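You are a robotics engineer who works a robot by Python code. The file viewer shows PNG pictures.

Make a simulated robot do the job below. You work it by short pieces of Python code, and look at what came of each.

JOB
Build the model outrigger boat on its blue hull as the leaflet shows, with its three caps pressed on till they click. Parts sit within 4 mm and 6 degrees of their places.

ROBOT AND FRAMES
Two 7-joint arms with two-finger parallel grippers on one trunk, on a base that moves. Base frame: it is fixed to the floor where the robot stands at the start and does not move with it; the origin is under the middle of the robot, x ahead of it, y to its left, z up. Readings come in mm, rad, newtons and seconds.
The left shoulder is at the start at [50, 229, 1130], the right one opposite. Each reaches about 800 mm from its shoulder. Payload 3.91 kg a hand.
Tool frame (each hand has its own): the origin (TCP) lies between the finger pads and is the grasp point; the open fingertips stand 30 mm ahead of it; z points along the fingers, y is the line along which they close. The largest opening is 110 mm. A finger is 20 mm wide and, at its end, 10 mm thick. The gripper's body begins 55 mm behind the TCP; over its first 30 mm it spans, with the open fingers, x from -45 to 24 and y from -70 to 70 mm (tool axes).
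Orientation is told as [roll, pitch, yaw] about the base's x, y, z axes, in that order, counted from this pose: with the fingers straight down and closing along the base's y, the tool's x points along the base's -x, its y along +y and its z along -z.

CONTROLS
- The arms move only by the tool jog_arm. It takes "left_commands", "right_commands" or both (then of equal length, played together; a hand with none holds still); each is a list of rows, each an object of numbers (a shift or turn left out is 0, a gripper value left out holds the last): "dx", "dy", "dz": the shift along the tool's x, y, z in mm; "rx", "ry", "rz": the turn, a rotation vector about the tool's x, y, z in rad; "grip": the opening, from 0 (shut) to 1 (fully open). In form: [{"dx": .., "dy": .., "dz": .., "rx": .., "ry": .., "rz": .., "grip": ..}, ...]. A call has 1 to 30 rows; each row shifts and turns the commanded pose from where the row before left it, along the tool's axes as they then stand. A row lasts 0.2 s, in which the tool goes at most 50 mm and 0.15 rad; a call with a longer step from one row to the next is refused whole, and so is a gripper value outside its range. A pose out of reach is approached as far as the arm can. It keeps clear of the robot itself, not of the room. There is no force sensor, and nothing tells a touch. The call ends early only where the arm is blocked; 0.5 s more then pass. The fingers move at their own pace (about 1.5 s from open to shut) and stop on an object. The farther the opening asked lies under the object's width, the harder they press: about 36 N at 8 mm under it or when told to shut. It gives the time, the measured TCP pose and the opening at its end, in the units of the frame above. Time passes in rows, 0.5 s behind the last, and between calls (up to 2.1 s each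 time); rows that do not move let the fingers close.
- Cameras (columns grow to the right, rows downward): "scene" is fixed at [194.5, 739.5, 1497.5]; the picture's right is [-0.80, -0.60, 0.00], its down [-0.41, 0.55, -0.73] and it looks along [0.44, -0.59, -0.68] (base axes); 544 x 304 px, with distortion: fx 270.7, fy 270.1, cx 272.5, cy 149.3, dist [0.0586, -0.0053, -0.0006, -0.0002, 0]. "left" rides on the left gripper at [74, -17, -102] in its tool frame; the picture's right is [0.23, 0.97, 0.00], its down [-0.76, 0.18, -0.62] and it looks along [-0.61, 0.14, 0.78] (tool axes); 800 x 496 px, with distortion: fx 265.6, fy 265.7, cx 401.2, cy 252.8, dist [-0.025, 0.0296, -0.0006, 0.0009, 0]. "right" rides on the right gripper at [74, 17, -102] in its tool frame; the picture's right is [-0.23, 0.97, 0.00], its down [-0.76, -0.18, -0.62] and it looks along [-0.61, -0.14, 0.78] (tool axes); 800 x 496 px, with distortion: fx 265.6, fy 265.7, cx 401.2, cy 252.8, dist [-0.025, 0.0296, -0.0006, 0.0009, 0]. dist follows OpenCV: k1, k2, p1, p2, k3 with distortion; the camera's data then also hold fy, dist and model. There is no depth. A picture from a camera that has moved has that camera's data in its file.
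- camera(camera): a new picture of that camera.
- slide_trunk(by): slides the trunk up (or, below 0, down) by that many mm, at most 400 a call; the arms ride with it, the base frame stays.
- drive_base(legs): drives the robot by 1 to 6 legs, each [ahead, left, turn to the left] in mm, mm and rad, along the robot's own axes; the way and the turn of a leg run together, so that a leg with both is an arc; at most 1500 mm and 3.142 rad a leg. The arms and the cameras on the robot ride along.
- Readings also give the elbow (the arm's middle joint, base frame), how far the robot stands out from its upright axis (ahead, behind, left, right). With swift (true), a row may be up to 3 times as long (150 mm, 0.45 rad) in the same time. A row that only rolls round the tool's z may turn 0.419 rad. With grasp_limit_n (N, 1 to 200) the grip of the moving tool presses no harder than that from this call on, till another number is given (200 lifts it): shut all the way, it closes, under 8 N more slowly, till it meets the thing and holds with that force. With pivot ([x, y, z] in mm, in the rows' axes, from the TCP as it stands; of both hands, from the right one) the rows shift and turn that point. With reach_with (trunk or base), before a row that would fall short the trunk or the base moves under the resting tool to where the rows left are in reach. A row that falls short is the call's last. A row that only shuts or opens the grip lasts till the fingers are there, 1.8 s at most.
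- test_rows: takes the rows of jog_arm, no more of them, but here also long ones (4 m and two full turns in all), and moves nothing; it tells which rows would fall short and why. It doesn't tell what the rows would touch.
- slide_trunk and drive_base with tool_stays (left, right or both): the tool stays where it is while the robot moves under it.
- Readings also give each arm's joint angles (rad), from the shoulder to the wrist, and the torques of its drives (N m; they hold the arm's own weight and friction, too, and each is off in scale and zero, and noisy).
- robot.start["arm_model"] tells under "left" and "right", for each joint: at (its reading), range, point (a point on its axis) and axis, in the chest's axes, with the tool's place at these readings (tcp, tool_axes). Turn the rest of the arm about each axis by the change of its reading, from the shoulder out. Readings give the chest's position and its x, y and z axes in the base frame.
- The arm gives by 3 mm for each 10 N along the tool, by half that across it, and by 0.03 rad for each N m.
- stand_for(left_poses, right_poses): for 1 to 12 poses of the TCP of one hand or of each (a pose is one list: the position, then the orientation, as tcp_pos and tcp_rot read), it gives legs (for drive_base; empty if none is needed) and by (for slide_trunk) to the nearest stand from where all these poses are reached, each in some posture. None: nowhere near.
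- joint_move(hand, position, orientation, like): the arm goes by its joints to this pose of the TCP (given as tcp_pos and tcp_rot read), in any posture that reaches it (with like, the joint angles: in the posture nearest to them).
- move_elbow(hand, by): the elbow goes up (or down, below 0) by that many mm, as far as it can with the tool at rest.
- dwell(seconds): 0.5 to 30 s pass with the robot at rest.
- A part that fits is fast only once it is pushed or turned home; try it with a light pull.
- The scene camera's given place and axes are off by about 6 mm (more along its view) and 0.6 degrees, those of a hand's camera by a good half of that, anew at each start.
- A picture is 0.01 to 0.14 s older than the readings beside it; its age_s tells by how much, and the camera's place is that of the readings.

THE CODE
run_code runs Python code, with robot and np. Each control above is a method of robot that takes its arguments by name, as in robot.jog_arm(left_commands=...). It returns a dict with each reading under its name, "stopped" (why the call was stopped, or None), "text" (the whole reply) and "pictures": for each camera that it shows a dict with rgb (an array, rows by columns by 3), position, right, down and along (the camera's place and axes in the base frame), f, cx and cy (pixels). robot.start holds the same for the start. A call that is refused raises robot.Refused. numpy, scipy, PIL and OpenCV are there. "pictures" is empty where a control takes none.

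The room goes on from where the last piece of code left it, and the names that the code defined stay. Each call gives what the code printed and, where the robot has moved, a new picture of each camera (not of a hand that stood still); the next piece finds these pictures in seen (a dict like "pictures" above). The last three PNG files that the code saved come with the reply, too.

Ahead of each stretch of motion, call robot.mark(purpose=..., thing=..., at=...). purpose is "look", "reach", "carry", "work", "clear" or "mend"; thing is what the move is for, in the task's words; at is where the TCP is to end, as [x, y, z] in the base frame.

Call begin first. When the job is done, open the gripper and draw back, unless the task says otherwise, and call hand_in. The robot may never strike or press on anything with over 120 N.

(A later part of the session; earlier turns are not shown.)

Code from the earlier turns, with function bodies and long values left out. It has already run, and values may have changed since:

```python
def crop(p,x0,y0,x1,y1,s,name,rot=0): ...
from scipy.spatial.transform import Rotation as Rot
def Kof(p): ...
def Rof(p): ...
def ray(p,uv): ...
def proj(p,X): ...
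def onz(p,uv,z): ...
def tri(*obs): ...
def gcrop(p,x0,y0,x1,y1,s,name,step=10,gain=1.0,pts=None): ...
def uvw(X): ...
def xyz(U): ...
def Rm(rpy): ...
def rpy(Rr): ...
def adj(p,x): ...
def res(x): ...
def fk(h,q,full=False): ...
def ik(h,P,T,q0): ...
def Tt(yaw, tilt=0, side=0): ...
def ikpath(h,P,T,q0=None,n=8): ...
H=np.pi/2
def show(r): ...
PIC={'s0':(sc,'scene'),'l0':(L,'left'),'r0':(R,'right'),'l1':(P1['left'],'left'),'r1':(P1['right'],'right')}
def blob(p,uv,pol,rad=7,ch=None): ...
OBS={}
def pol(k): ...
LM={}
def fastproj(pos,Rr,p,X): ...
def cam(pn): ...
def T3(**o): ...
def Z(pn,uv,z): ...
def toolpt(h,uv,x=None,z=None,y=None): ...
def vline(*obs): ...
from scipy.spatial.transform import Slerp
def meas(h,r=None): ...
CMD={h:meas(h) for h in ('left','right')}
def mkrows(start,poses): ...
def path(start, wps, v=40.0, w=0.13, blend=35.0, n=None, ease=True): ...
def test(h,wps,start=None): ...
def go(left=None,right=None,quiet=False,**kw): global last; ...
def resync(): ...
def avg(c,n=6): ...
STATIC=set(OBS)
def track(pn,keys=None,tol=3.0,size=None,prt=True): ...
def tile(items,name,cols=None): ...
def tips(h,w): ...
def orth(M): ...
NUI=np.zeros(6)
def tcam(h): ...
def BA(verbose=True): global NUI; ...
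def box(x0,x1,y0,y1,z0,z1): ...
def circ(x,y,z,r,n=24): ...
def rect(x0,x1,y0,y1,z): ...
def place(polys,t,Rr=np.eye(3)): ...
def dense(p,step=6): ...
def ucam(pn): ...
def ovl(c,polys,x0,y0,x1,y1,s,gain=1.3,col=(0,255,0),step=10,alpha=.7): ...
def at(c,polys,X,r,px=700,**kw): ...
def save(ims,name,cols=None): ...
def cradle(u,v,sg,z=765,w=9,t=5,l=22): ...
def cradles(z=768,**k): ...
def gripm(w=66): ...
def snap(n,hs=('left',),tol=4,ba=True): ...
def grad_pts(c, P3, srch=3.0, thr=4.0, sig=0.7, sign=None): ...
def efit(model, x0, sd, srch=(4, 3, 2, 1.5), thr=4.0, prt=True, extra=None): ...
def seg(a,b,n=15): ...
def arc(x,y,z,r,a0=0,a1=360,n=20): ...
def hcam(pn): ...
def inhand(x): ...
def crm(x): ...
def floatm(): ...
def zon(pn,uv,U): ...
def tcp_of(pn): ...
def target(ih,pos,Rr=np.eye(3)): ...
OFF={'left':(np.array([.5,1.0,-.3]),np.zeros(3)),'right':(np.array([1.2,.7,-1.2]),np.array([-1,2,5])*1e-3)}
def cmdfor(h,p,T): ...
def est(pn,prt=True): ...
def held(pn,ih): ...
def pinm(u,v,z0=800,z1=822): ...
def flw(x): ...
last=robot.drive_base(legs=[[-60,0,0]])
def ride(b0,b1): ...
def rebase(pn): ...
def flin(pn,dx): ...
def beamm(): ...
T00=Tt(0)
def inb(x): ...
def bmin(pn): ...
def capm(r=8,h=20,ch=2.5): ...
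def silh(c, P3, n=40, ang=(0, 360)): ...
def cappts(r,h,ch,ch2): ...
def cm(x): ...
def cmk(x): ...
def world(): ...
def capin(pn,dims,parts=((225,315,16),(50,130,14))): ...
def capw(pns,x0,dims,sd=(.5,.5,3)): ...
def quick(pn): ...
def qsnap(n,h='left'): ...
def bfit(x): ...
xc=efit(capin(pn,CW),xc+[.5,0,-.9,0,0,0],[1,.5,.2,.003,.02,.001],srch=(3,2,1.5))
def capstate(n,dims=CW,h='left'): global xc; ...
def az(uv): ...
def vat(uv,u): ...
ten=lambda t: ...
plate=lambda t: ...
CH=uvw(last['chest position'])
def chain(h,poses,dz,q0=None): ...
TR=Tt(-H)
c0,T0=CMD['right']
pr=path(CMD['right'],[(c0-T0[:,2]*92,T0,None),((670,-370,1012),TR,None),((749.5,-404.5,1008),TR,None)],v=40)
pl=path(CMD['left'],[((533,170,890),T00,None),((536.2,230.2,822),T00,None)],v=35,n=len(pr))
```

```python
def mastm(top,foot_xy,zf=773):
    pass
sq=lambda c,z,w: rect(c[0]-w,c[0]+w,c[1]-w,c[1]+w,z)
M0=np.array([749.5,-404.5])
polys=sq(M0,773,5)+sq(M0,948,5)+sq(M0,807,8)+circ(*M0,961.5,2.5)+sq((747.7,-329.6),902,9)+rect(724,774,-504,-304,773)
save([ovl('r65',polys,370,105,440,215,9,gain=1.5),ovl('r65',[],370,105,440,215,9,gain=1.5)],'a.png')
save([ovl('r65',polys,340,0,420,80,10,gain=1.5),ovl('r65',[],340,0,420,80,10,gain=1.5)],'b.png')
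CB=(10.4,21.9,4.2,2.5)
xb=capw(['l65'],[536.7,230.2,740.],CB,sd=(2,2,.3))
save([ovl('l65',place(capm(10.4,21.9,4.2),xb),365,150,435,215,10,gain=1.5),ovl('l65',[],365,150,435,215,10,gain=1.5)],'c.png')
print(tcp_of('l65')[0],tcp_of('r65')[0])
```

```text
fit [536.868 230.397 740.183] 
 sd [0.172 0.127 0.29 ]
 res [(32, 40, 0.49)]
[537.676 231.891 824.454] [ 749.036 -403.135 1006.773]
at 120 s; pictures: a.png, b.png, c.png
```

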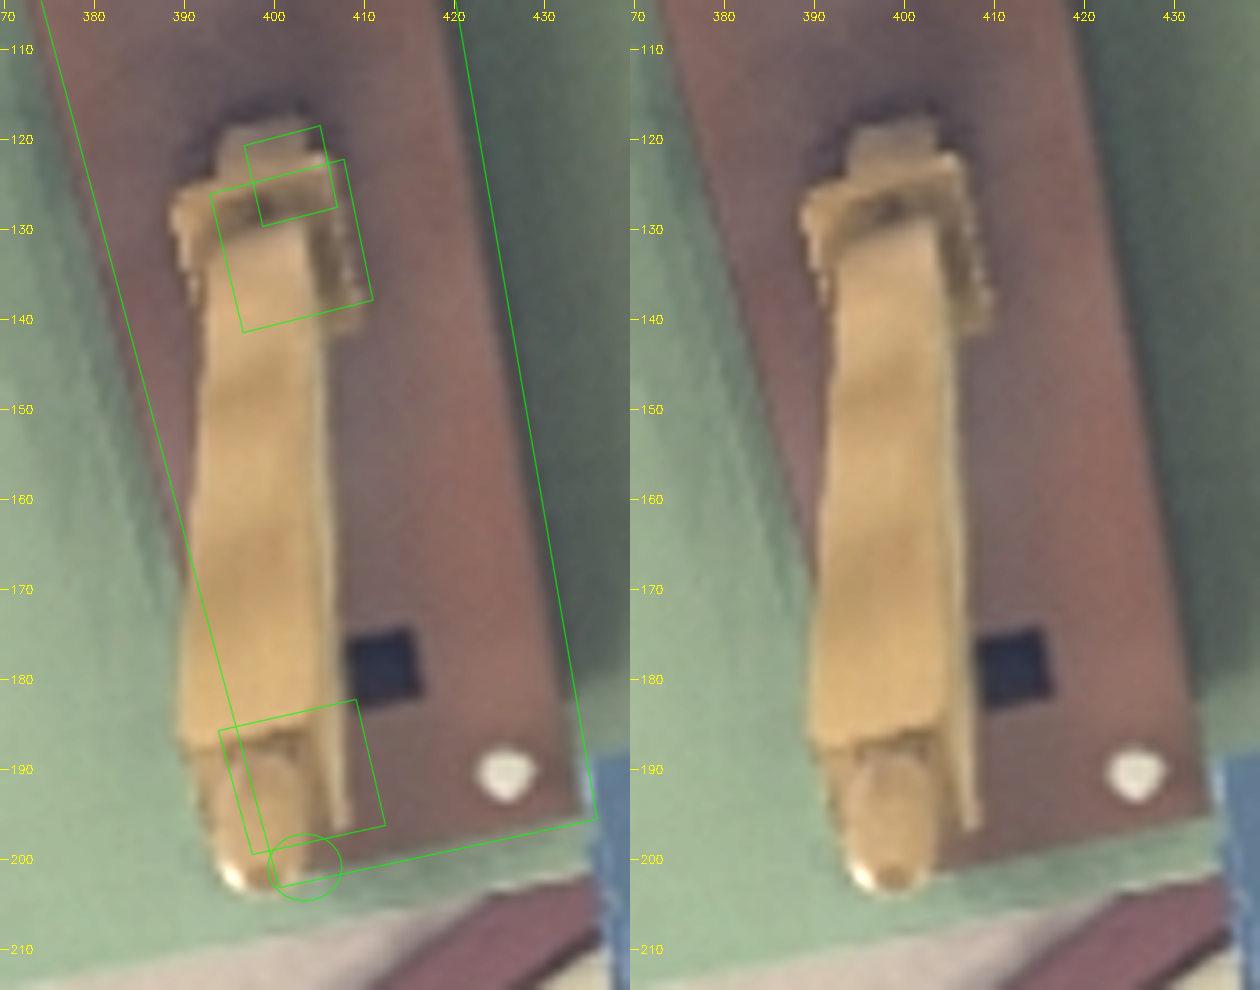

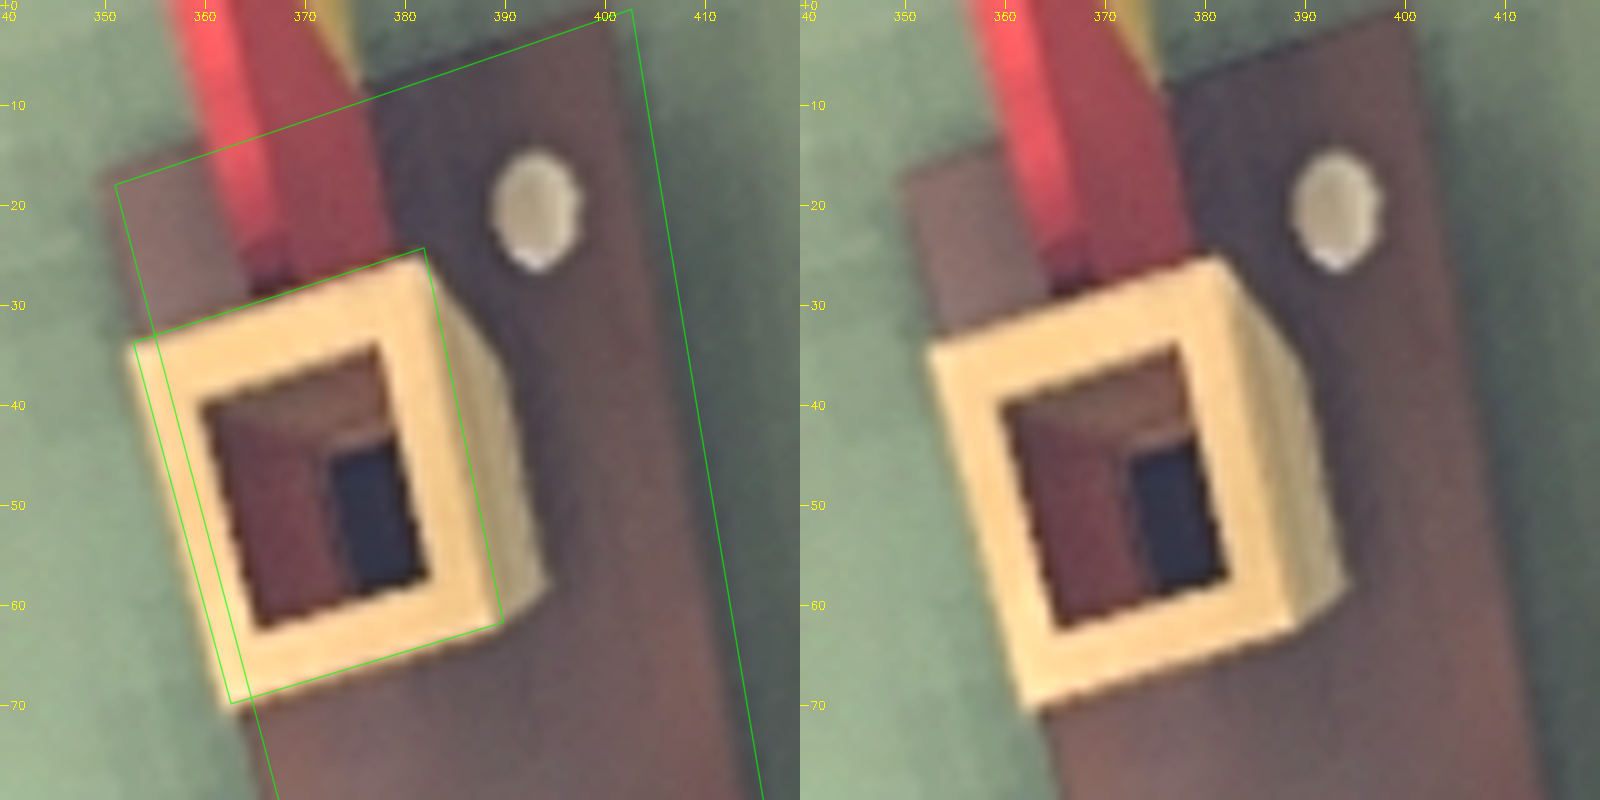

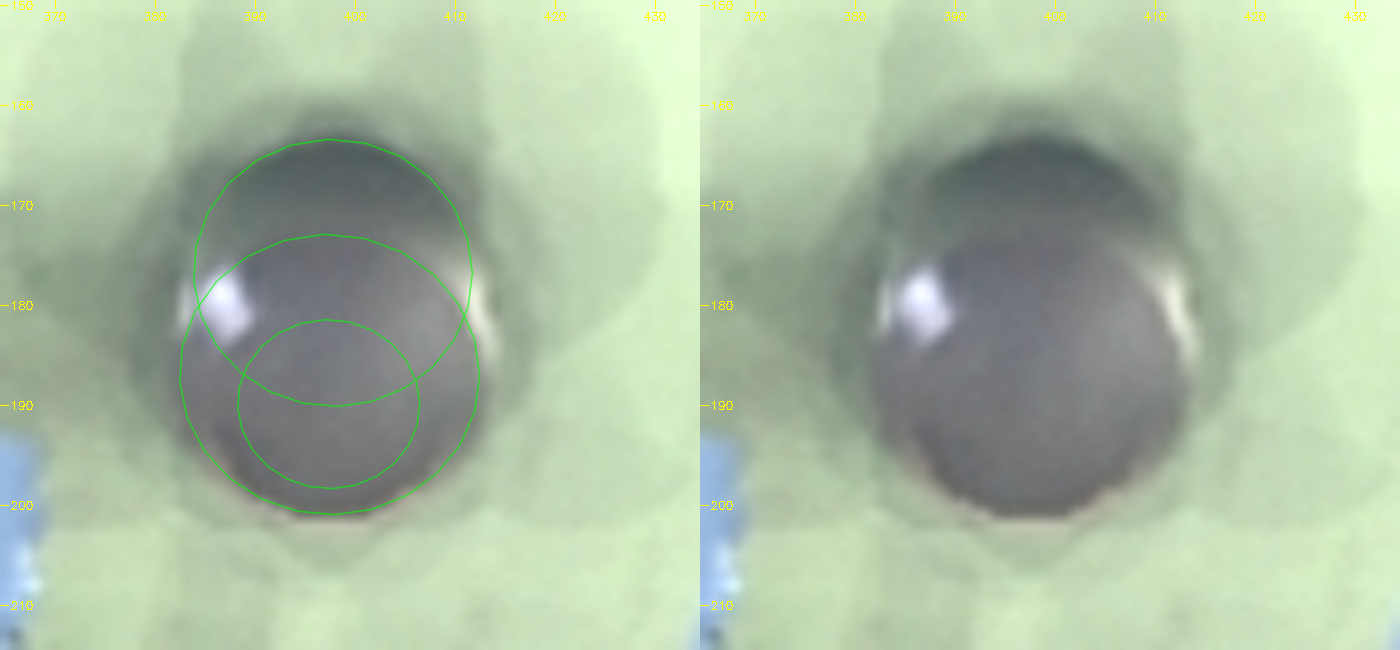

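```python
for k,uv in (('stand_a',(393.3,20.5)),('stand_b',(425.7,190.7))):
    LM[k]=onz(cam('r65'),uv,774.); OBS[k]={}; print(k,pol(k))
for pn in PIC:
    if pn[0]=='r' and pn[1:].isdigit() and int(pn[1:])>=40:
        c=cam(pn); out=[]
        for k in ('stand_a','stand_b'):
            Xc=(LM[k]-c['position'])@Rof(c)
            if Xc[2]>30:
                uv=proj(c,LM[k])[0]
                if 5<uv[0]<795 and 5<uv[1]<490: out.append((k,uv.round()))
        if out: print(pn,out)
```

```text
stand_a (-1, 0)
stand_b (-1, 0)
r57 [('stand_b', array([423., 190.]))]
r58 [('stand_b', array([434., 224.]))]
r59 [('stand_b', array([435., 227.]))]
r60 [('stand_a', array([685., 264.])), ('stand_b', array([694., 452.]))]
r61 [('stand_a', array([685., 264.])), ('stand_b', array([694., 452.]))]
r62 [('stand_a', array([720., 265.])), ('stand_b', array([729., 479.]))]
r63 [('stand_a', array([741., 269.]))]
r64 [('stand_a', array([749., 271.]))]
r65 [('stand_a', array([393.,  21.])), ('stand_b', array([426., 191.]))]
at 120 s; pictures: none, as the robot has not moved
```

```python
def pol(k): return (1,None) if k.startswith(('screw','rack','stand')) else (-1,0)
for pn in ('r57','r58','r59'): track(pn,['stand_b'],tol=4)
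track('r65',['stand_a','stand_b'],tol=4)
STATIC|={'stand_a','stand_b'}
for k in ('stand_a','stand_b'): print(k,uvw(LM[k]).round(1),OBS[k])
c=ucam('r65')
def mastmodel(x,c):
    # x: top u,v, foot u,v, yaw, half width, ztop, collar half, collar top z
    top=np.array([x[0],x[1],x[6]]); ft=np.array([x[2],x[3],773.]); Rz=Rot.from_euler('z',x[4]).as_matrix()
    P=lambda z,a,b,w: ft+(top-ft)*(z-773)/(x[6]-773)+Rz@[a*w,b*w,0]
    w=x[5]; zc=x[8]; wc=x[7]
    return [(c,seg(P(830,-1,1,w),P(944,-1,1,w),25)),(c,seg(P(850,1,-1,w),P(944,1,-1,w),25)),
            (c,seg(P(x[6],-.8,1,w),P(x[6],.3,1,w),6)),(c,seg(P(x[6],-1,.8,w),P(x[6],-1,0,w),4)),
            (c,seg(P(773,-.7,1,w),P(773,.7,1,w),6)),(c,seg(P(776,-1,1,w),P(790,-1,1,w),4)),
            (c,seg(P(zc,-1,.8,wc),P(zc,-1,-.5,wc),6)),(c,seg(P(zc,1,.8,wc),P(zc,1,-.8,wc),6)),(c,seg(P(zc-4,-.9,1,wc),P(zc-4,-.5,1,wc),3)),(c,seg(P(zc,1,-1,wc),P(zc,.7,-1,wc),3))]
xm=efit(lambda x:mastmodel(x,c),[746.5,-404.7,747,-404.5,0,5,948,8.8,807],[2,2,2,2,.02,.3,.3,1,2],srch=(3,2,1.5))
save([ovl('r65',[m[1] for m in mastmodel(xm,c)],370,105,440,215,9,gain=1.5)],'a.png')
for uv in [(352.7,34),(381.5,25),(389,62.3),(362,70.7),(359.3,39.7),(377.5,33.7),(382.5,57.5),(365,63)]: print(Z('r65',uv,902))
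for uv in [(389.5,35.5),(394.5,58.5),(372.3,45)]: print(Z('r65',uv,773))
```

```text
r57 {'stand_b': [1.5, 0.3]}
r58 {}
r59 {}
r65 {'stand_a': [0.0, 0.1], 'stand_b': [0.0, -0.1]}
stand_a [ 762.4 -314.9  774. ] {'r65': array([393.312,  20.632])}
stand_b [ 761.7 -493.2  774. ] {'r57': array([424.431, 190.312]), 'r65': array([425.707, 190.584])}
fit [ 746.451 -405.432  746.674 -402.629    0.006    5.145  948.016    9.631  807.783] 
 sd [0.101 0.205 0.163 0.2   0.016 0.065 0.299 0.189 1.318]
 res [(25, 25, 0.12), (25, 25, 0.13), (6, 6, 0.15), (4, 4, 0.63), (6, 6, 0.15), (4, 4, 0.18), (6, 6, 0.62), (5, 6, 0.12), (0, 3, None), (1, 3, 0.07)]
[ 738.6 -320.7  902. ]
[ 756.4 -320.8  902. ]
[ 756.1 -338.8  902. ]
[ 738.2 -338.9  902. ]
[ 741.5 -324.   902. ]
[ 753. -324.  902.]
[ 752.8 -335.5  902. ]
[ 741.3 -335.6  902. ]
[ 756.1 -324.4  773. ]
[ 756.4 -342.8  773. ]
[ 737.6 -327.3  773. ]
at 120 s; pictures: a.png
```

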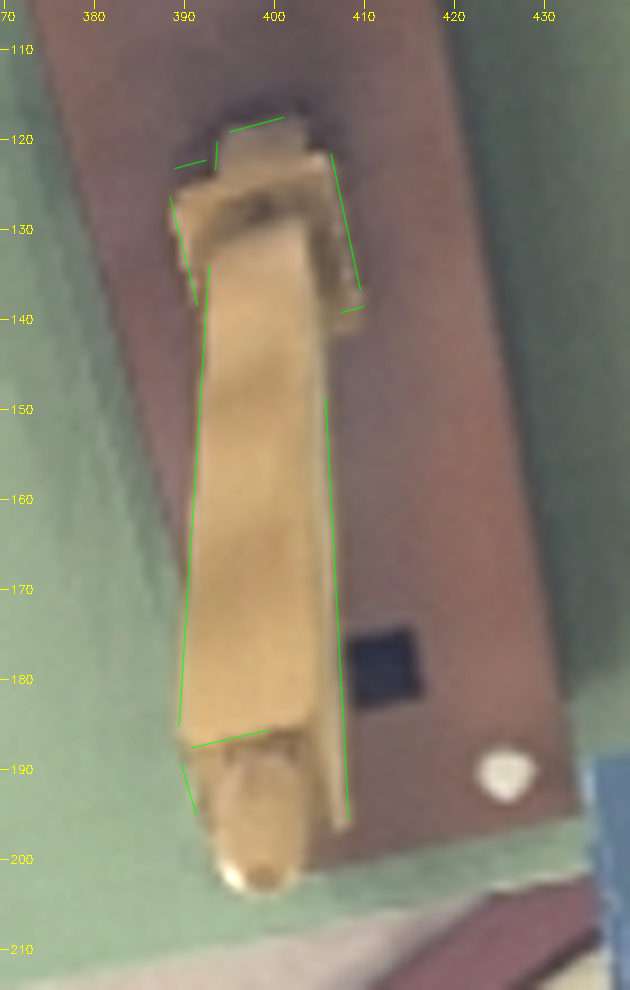

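```python
def fing(h,w):
    out=[]
    for s in (-1,1): out+=box(-10,10,s*w/2,s*(w/2+10),0,30)
    return out
save([ovl(hcam('r65'),fing('right',37.3),335,175,475,250,7,gain=1.5),ovl(hcam('l65'),fing('left',37.4),335,175,475,250,7,gain=1.5)],'a.png',1)
print(xc, OFF, NUI)
```

```text
[ 2.777  0.295 29.564 -0.002 -0.018  0.   ] {'left': (array([0. , 0. , 0.2]), array([0.002, 0.001, 0.001])), 'right': (array([-0.3,  1.2,  0.5]), array([-0.004,  0.001,  0.   ]))} [-0.233  0.942 -0.383 -0.151  0.253  0.07 ]
at 120 s; pictures: a.png
```

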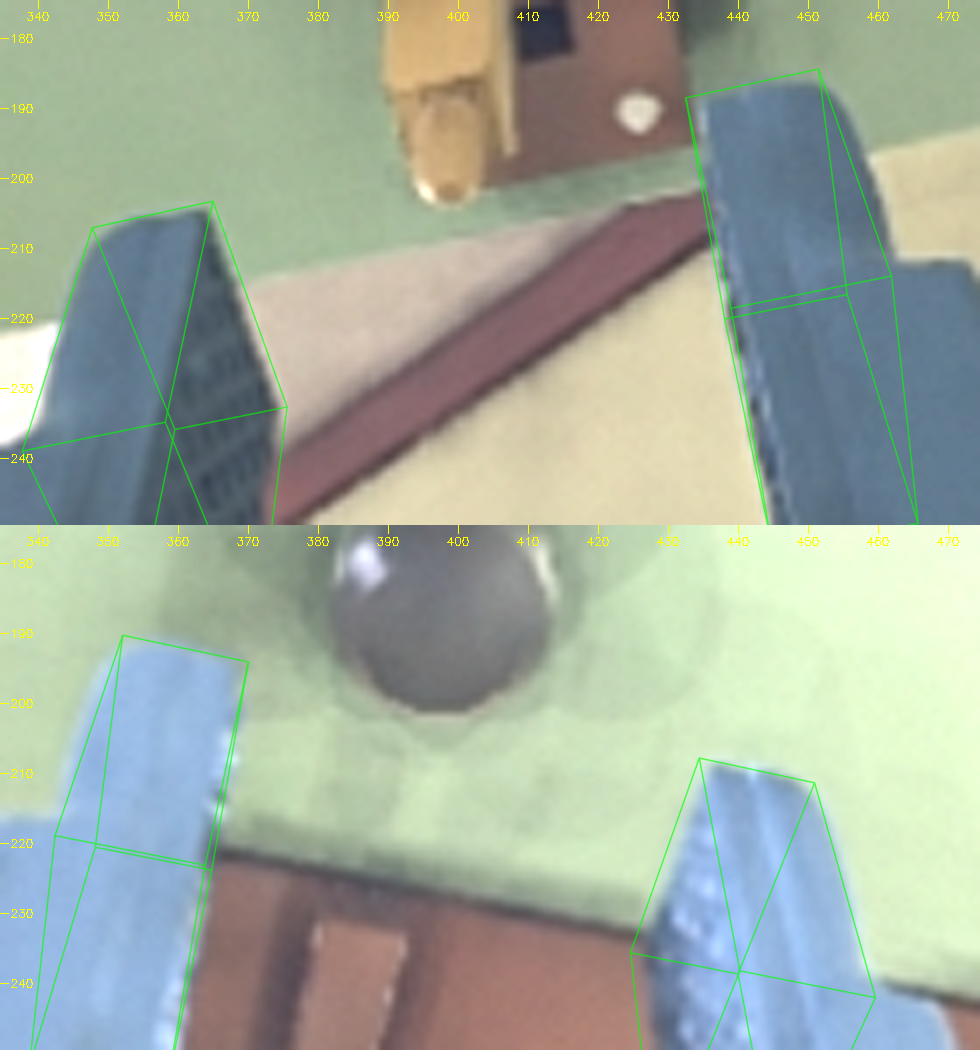

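```python
pr_,_=tcp_of('r65'); pl_,Tl_=tcp_of('l65')
tr=CMD['right'][0]+(np.array([746.5,-405.1,930])-pr_)*[1,1,0]; tr[2]=930
tl=CMD['left'][0]+(np.array([536.9,230.4,773.8])-pl_); tl[2]=772.5
print(tr,tl)
robot.mark(purpose='reach',thing='mast (right hand) and black cap (left hand)',at=list(xyz(tr)))
pr=path(CMD['right'],[((tr[0],tr[1],985),TR,.25),(tr,TR,.25)],v=22)
pl=path(CMD['left'],[((tl[0],tl[1],800),T00,.3),(tl,T00,.3)],v=18,n=len(pr))
go(left=pl,right=pr)
snap(66,('left','right'))
est('l66');est('r66')
print(tcp_of('l66')[0],tcp_of('r66')[0])
xb=capw(['l66'],[536.9,230.4,740.],CB,sd=(2,2,.3))
c=ucam('r66')
save([ovl('l66',place(capm(10.4,21.9,4.2),xb),355,155,445,245,8,gain=1.3),ovl('r66',[m[1] for m in mastmodel(xm,c)],350,115,460,300,5,gain=1.4)],'a.png')
```

```text
[ 746.964 -406.465  930.   ] [535.424 228.709 772.5  ]
left at [534.6 229.3 773.1] err [-0.8  0.6  0.6] rot err [-0.  1.  1.] w 33.4 q [ 1.35  1.48 -1.65  1.98  1.43 -1.31  0.53] t 121.2
right at [ 747.3 -406.3  928.2] err [ 0.3  0.2 -1.8] rot err [ 1. -1. -2.] w 26.9 q [ 1.71  0.6  -1.61  1.22 -1.48  1.65 -0.95] t 121.2
l66 {'screw_fl': [-2.2, -0.8]}
r66 {}
offset by camera [-0.07  0.47  1.98] [1.2 0.  3. ] by reading [-0.84  0.61  0.6 ] [-0.   1.   1.1]
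offset by camera [-0.88  0.04 -2.6 ] [-0.6 -1.2 -2.1] by reading [ 0.29  0.16 -1.8 ] [ 1.  -1.  -2.1]
[535.355 229.184 774.483] [ 746.083 -406.428  927.395]
fit [536.63  230.611 740.269] 
 sd [0.219 0.105 0.282]
 res [(30, 40, 0.56)]
at 121 s; pictures: scene, right, left, a.png
```

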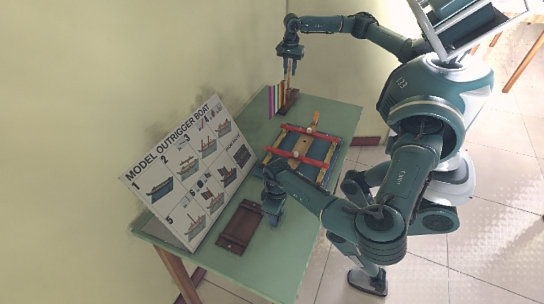

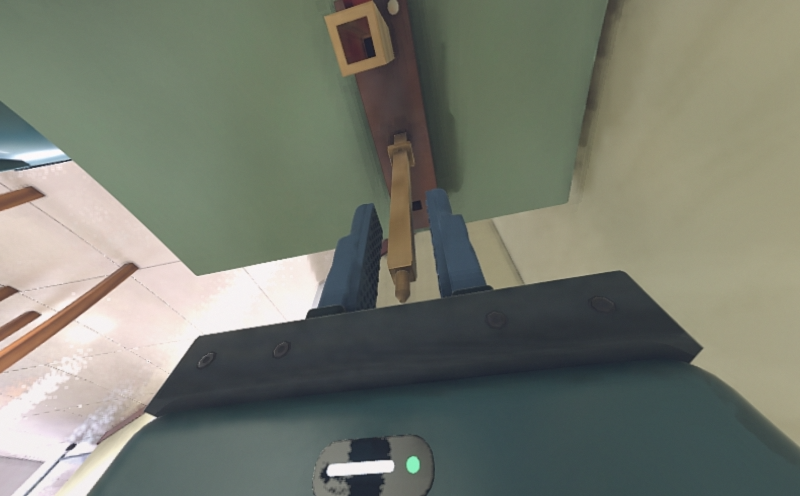

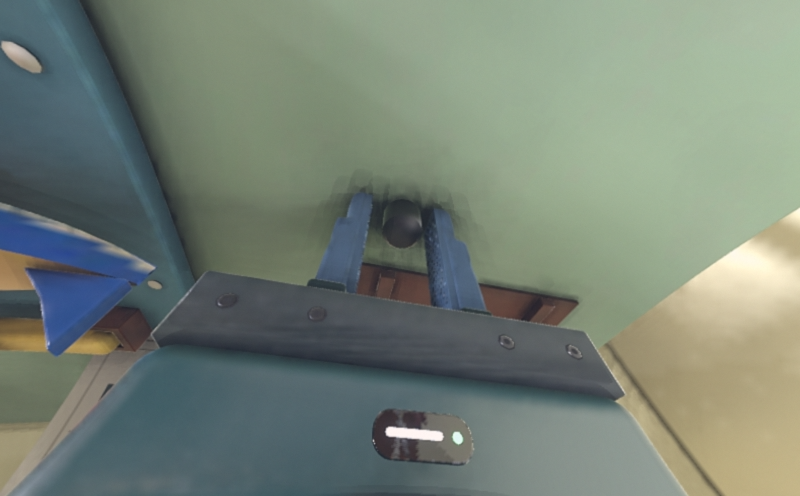

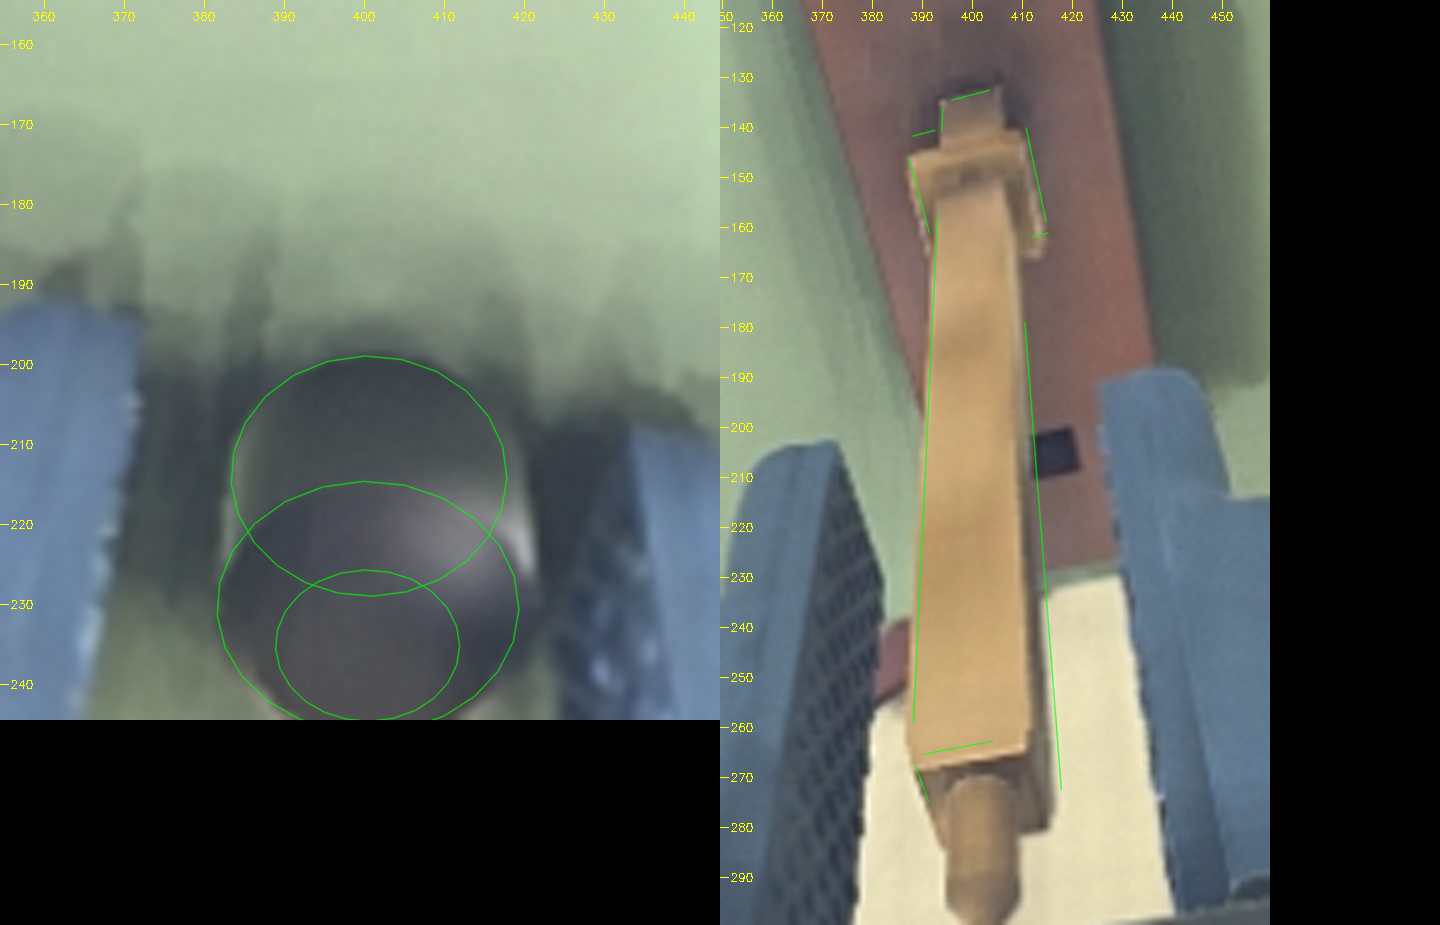

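```python
cl=CMD['left'][0]+[1.2,1.6,-.3]; cr=CMD['right'][0]
go(left=[(cl,T00,.25),(cl,T00,0.)],right=[(cr,TR,.18),(cr,TR,0.)])
snap(67,('left','right'))
print(tcp_of('l67')[0],tcp_of('r67')[0])
save([ovl('l67',[],355,165,445,265,8,gain=1.6),ovl('r67',[],350,115,460,310,5,gain=1.4)],'a.png')
```

```text
left at [535.9 231.1 773.1] err [-0.7  0.8  0.9] rot err [-0.  1.  1.] w 21.4 q [ 1.35  1.47 -1.65  1.98  1.43 -1.31  0.52] t 121.8
right at [ 747.2 -406.4  928.1] err [ 0.3  0.1 -1.9] rot err [ 1. -1. -2.] w 9.5 q [ 1.71  0.6  -1.61  1.22 -1.48  1.65 -0.95] t 121.8
l67 {'screw_fl': [-1.5, 0.8]}
r67 {'stand_b': [1.4, -1.6]}
[537.375 230.587 773.822] [ 745.085 -406.741  927.513]
at 122 s; pictures: scene, right, left, a.png
```

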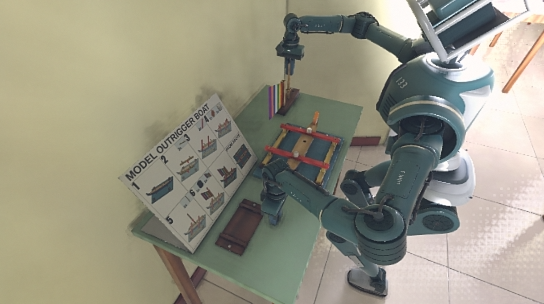

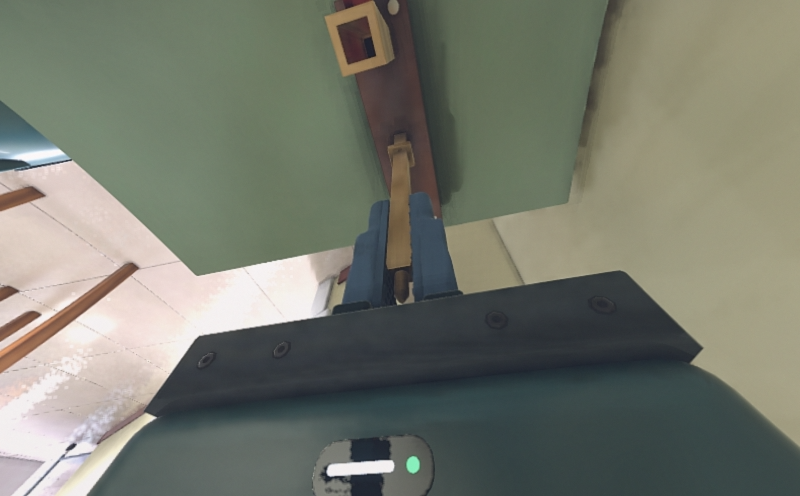

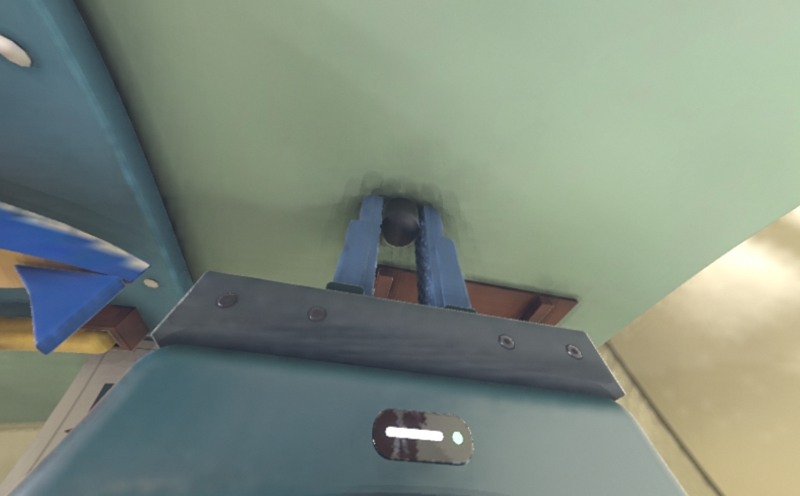

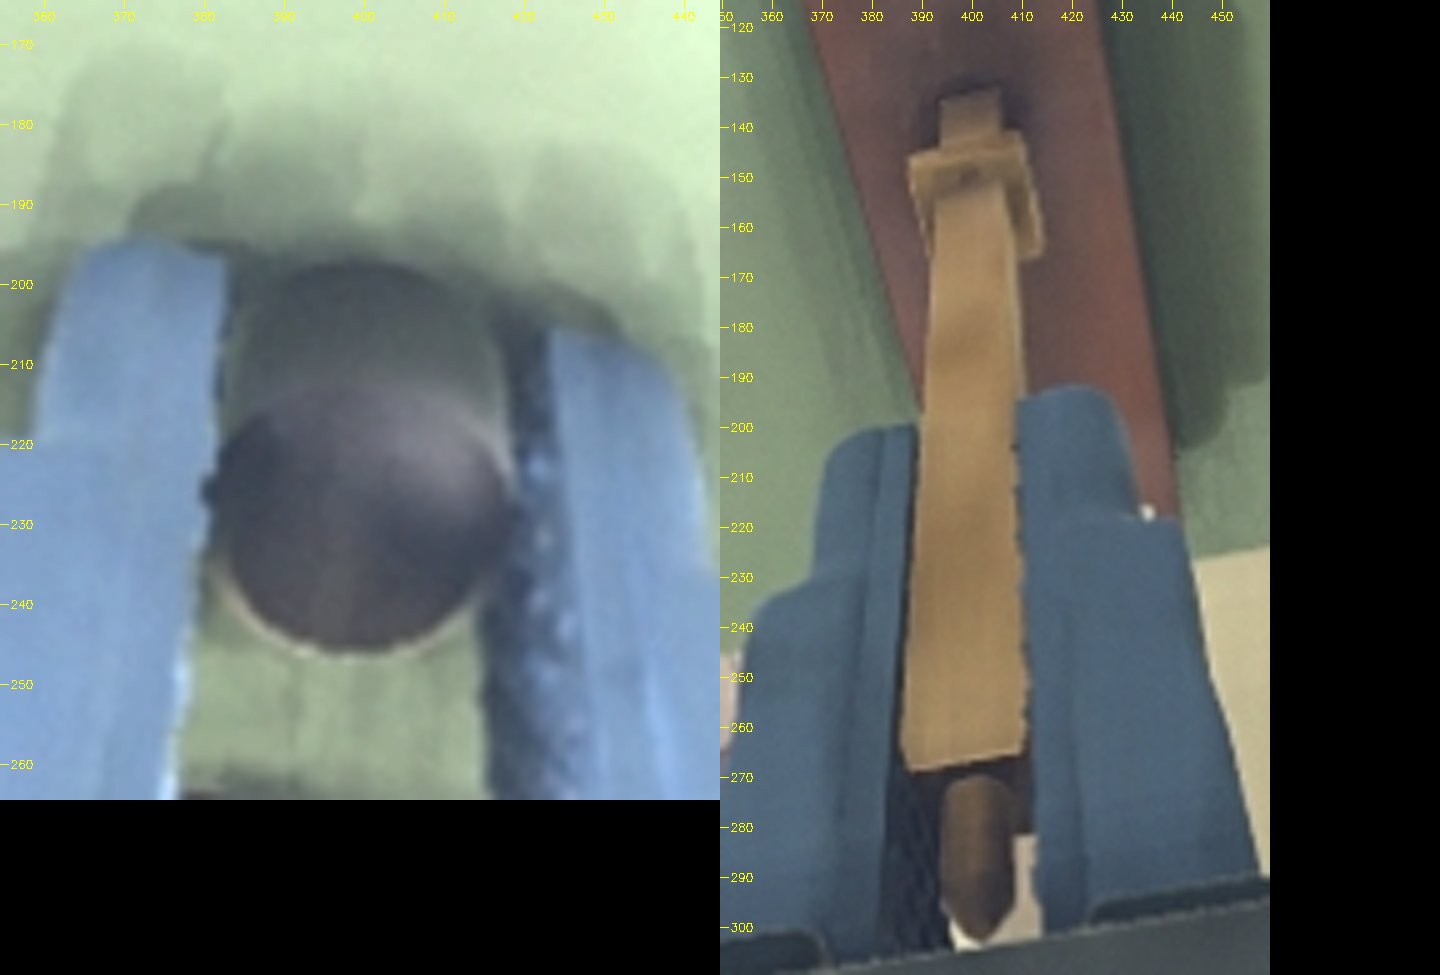

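```python
OBS['stand_b'].pop('r67',None); BA(False)
print(tcp_of('r67')[0])
hc=hcam('l67')
def view(p,T,X):
    return proj(hc,(np.array(X,float)-p)@T).round(0)
bodyp=np.array([(x,y,z) for x in(-45,24) for y in(-70,70) for z in(-55,-85,-110)]+[(0,0,35)],float)
for p,T in [((500,140,1000),Tt(-.5)),((490,120,1000),Tt(0,0,-.5)),((490,110,990),Tt(-.5,0,-.35)),((495,110,1000),Tt(-.6,.1,-.3)),((485,90,990),Tt(-.5,.15,-.35)),((490,100,980),Tt(-.3,.2,-.45))]:
    p=np.array(p,float); B=bodyp@T.T+p
    d=np.hypot(558-B[:,0],np.maximum(B[:,1]-52,0)).min()
    print(p,view(p,T,[(558,-99,801),(558,-99,975),(558,-99,1000),(558,-99,1030)]).tolist(),'cam',(p+T@hc['position']).round(),'clear %.0f'%d)
    chain('left',[('w',p,T)],0)
```

```text
[ 745.087 -406.737  927.51 ]
[ 500.  140. 1000.] [[244.0, 228.0], [148.0, 340.0], [121.0, 369.0], [76.0, 416.0]] cam [ 423.  163. 1105.] clear 52
   w [ 1.78  1.34 -1.29  2.18  1.9  -1.93  0.41] e 0.0 elbow [ 314.  348. 1078.]
[ 490.  120. 1000.] [[324.0, 153.0], [196.0, 185.0], [165.0, 193.0], [119.0, 204.0]] cam [ 411.  156. 1100.] clear 40
   w [ 1.7   1.55 -1.29  2.14  2.2  -1.6   0.7 ] e 0.0 elbow [ 251.  361. 1063.]
[490. 110. 990.] [[327.0, 198.0], [239.0, 286.0], [220.0, 305.0], [193.0, 332.0]] cam [ 413.  168. 1081.] clear 62
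   w [ 1.71  1.48 -1.29  2.2   2.09 -1.65  0.32] e 0.0 elbow [ 274.  358. 1066.]
[ 495.  110. 1000.] [[320.0, 187.0], [249.0, 284.0], [234.0, 305.0], [214.0, 333.0]] cam [ 410.  168. 1084.] clear 71
   w [ 1.74  1.48 -1.26  2.24  2.02 -1.64  0.27] e 0.0 elbow [ 274.  358. 1068.]
[485.  90. 990.] [[330.0, 174.0], [252.0, 275.0], [236.0, 296.0], [213.0, 325.0]] cam [ 393.  144. 1069.] clear 73
   w [ 1.73  1.52 -1.27  2.34  2.01 -1.53  0.42] e 0.0 elbow [ 261.  360. 1066.]
[490. 100. 980.] [[325.0, 143.0], [218.0, 232.0], [195.0, 250.0], [164.0, 276.0]] cam [ 390.  145. 1055.] clear 57
   w [ 1.69  1.63 -1.31  2.34  2.02 -1.4   0.5 ] e 0.0 elbow [ 229.  362. 1060.]
at 122 s; pictures: none, as the robot has not moved
```

```python
PW=np.array([498,112,995.]); TW=Tt(-.2,.1,-.45)
print(view(PW,TW,[(558,-99,801),(558,-99,975),(558,-99,1000),(558,-99,1030)]).tolist())
B=bodyp@TW.T+PW; print(np.hypot(558-B[:,0],np.maximum(B[:,1]-52,0)).min())
cl=CMD['left'][0]; cr=CMD['right'][0]
tx=test('left',[(cl+[0,0,70],T00),(PW,TW)]); print(tx)
assert 'every row' in tx
over=np.array([558.6,-100,1030.])
pr=path(CMD['right'],[(cr+[0,-.7,45],TR,None)],v=15,ease=False)
pr+=path((cr+[0,-.7,45],TR),[(cr+[0,-1,95],TR,None),((680,-350,1040),TR,None),((575,-130,1040),TR,None),(over,TR,None)],v=35,blend=40)
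pl=path(CMD['left'],[(cl+[0,0,70],T00,None),(PW,TW,None)],n=len(pr))
robot.mark(purpose='carry',thing='mast',at=list(xyz(over)))
go(left=pl,right=pr)
snap(68,('left','right'))
est('l68');est('r68')
```

```text
[[323.0, 144.0], [207.0, 209.0], [181.0, 223.0], [143.0, 243.0]]
38.6026774949251
every row is in reach
left at [498.3 111.4 995.2] err [ 0.3 -0.6  0.2] rot err [-5.  4.  0.] w 21.4 q [ 1.64  1.55 -1.23  2.2   2.1  -1.52  0.56] t 125.7
right at [ 561.6  -98.3 1031.1] err [3.  1.7 1.1] rot err [ 1. -1. -2.] w 9.4 q [ 1.99  0.02 -1.52  1.45 -1.16  1.67 -0.11] t 125.7
l68 {'screw_nl': [0.8, 0.5], 'screw_fl': [0.4, 0.4], 'rack_l': [1.9, 0.8], 'rack_r': [0.7, 0.4], 'screw_fr': [0.3, 0.4], 'screw_nr': [0.5, 0.7], 'masthole': [0.2, 0.3]}
r68 {'screw_fr': [-0.6, -0.4], 'masthole': [-0.4, -2.2]}
offset by camera [ 1.98 -0.15  0.6 ] [-4.8  4.3  0. ] by reading [ 0.32 -0.64  0.2 ] [-4.7  4.1  0.1]
offset by camera [ 1.91  0.54 -0.82] [-2.  -2.1  0.8] by reading [2.97 1.65 1.1 ] [ 1.  -1.  -2.1]
at 126 s; pictures: scene, right, left
```

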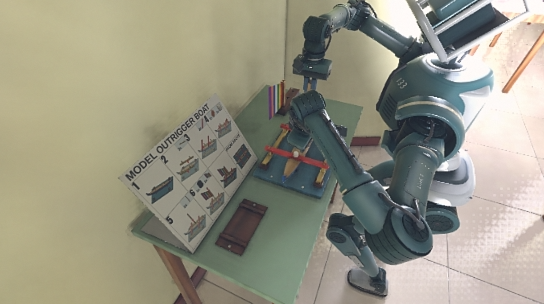

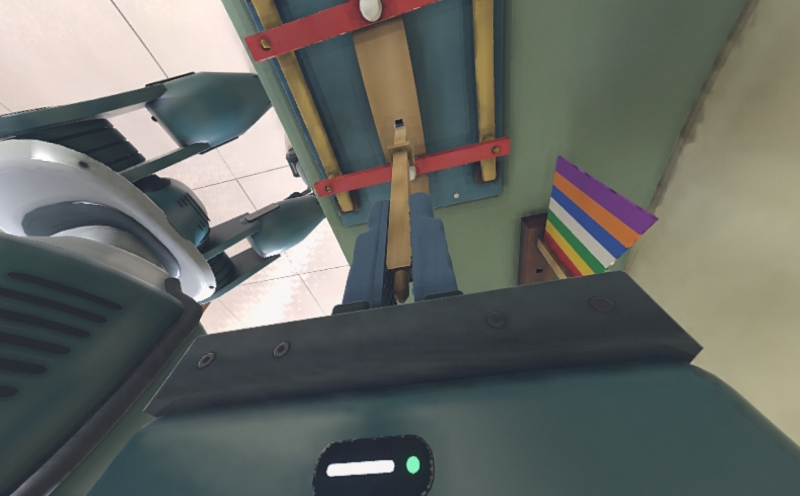

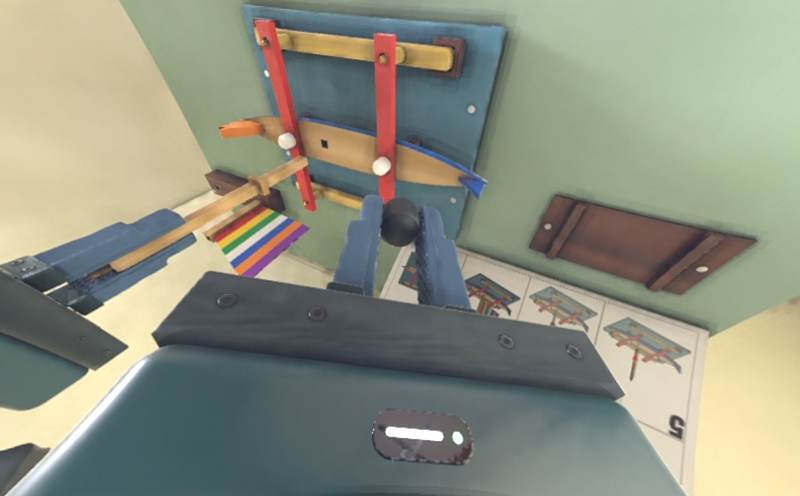

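```python
OBS['masthole'].pop('r68',None); BA(False)
MH=np.array([558.3,-98.9,801.3])
mh=rect(MH[0]-5.5,MH[0]+5.5,MH[1]-5.5,MH[1]+5.5,MH[2])
save([ovl('r68',mh,375,105,425,180,12,gain=1.4),ovl('r68',[],375,105,425,180,12,gain=1.4)],'a.png')
save([ovl('l68',mh,235,125,345,210,12,gain=1.2)],'b.png')
save([ovl('l68',[],70,190,210,300,10,gain=1.2)],'c.png')
print(uvw(LM['masthole']), tcp_of('r68'))
```

```text
[558.136 -98.526 802.019] (array([ 560.809,  -98.519, 1029.329]), array([[ 0.   ,  1.   ,  0.003],
       [ 1.   , -0.   , -0.002],
       [-0.002,  0.003, -1.   ]]))
at 126 s; pictures: a.png, b.png, c.png
```

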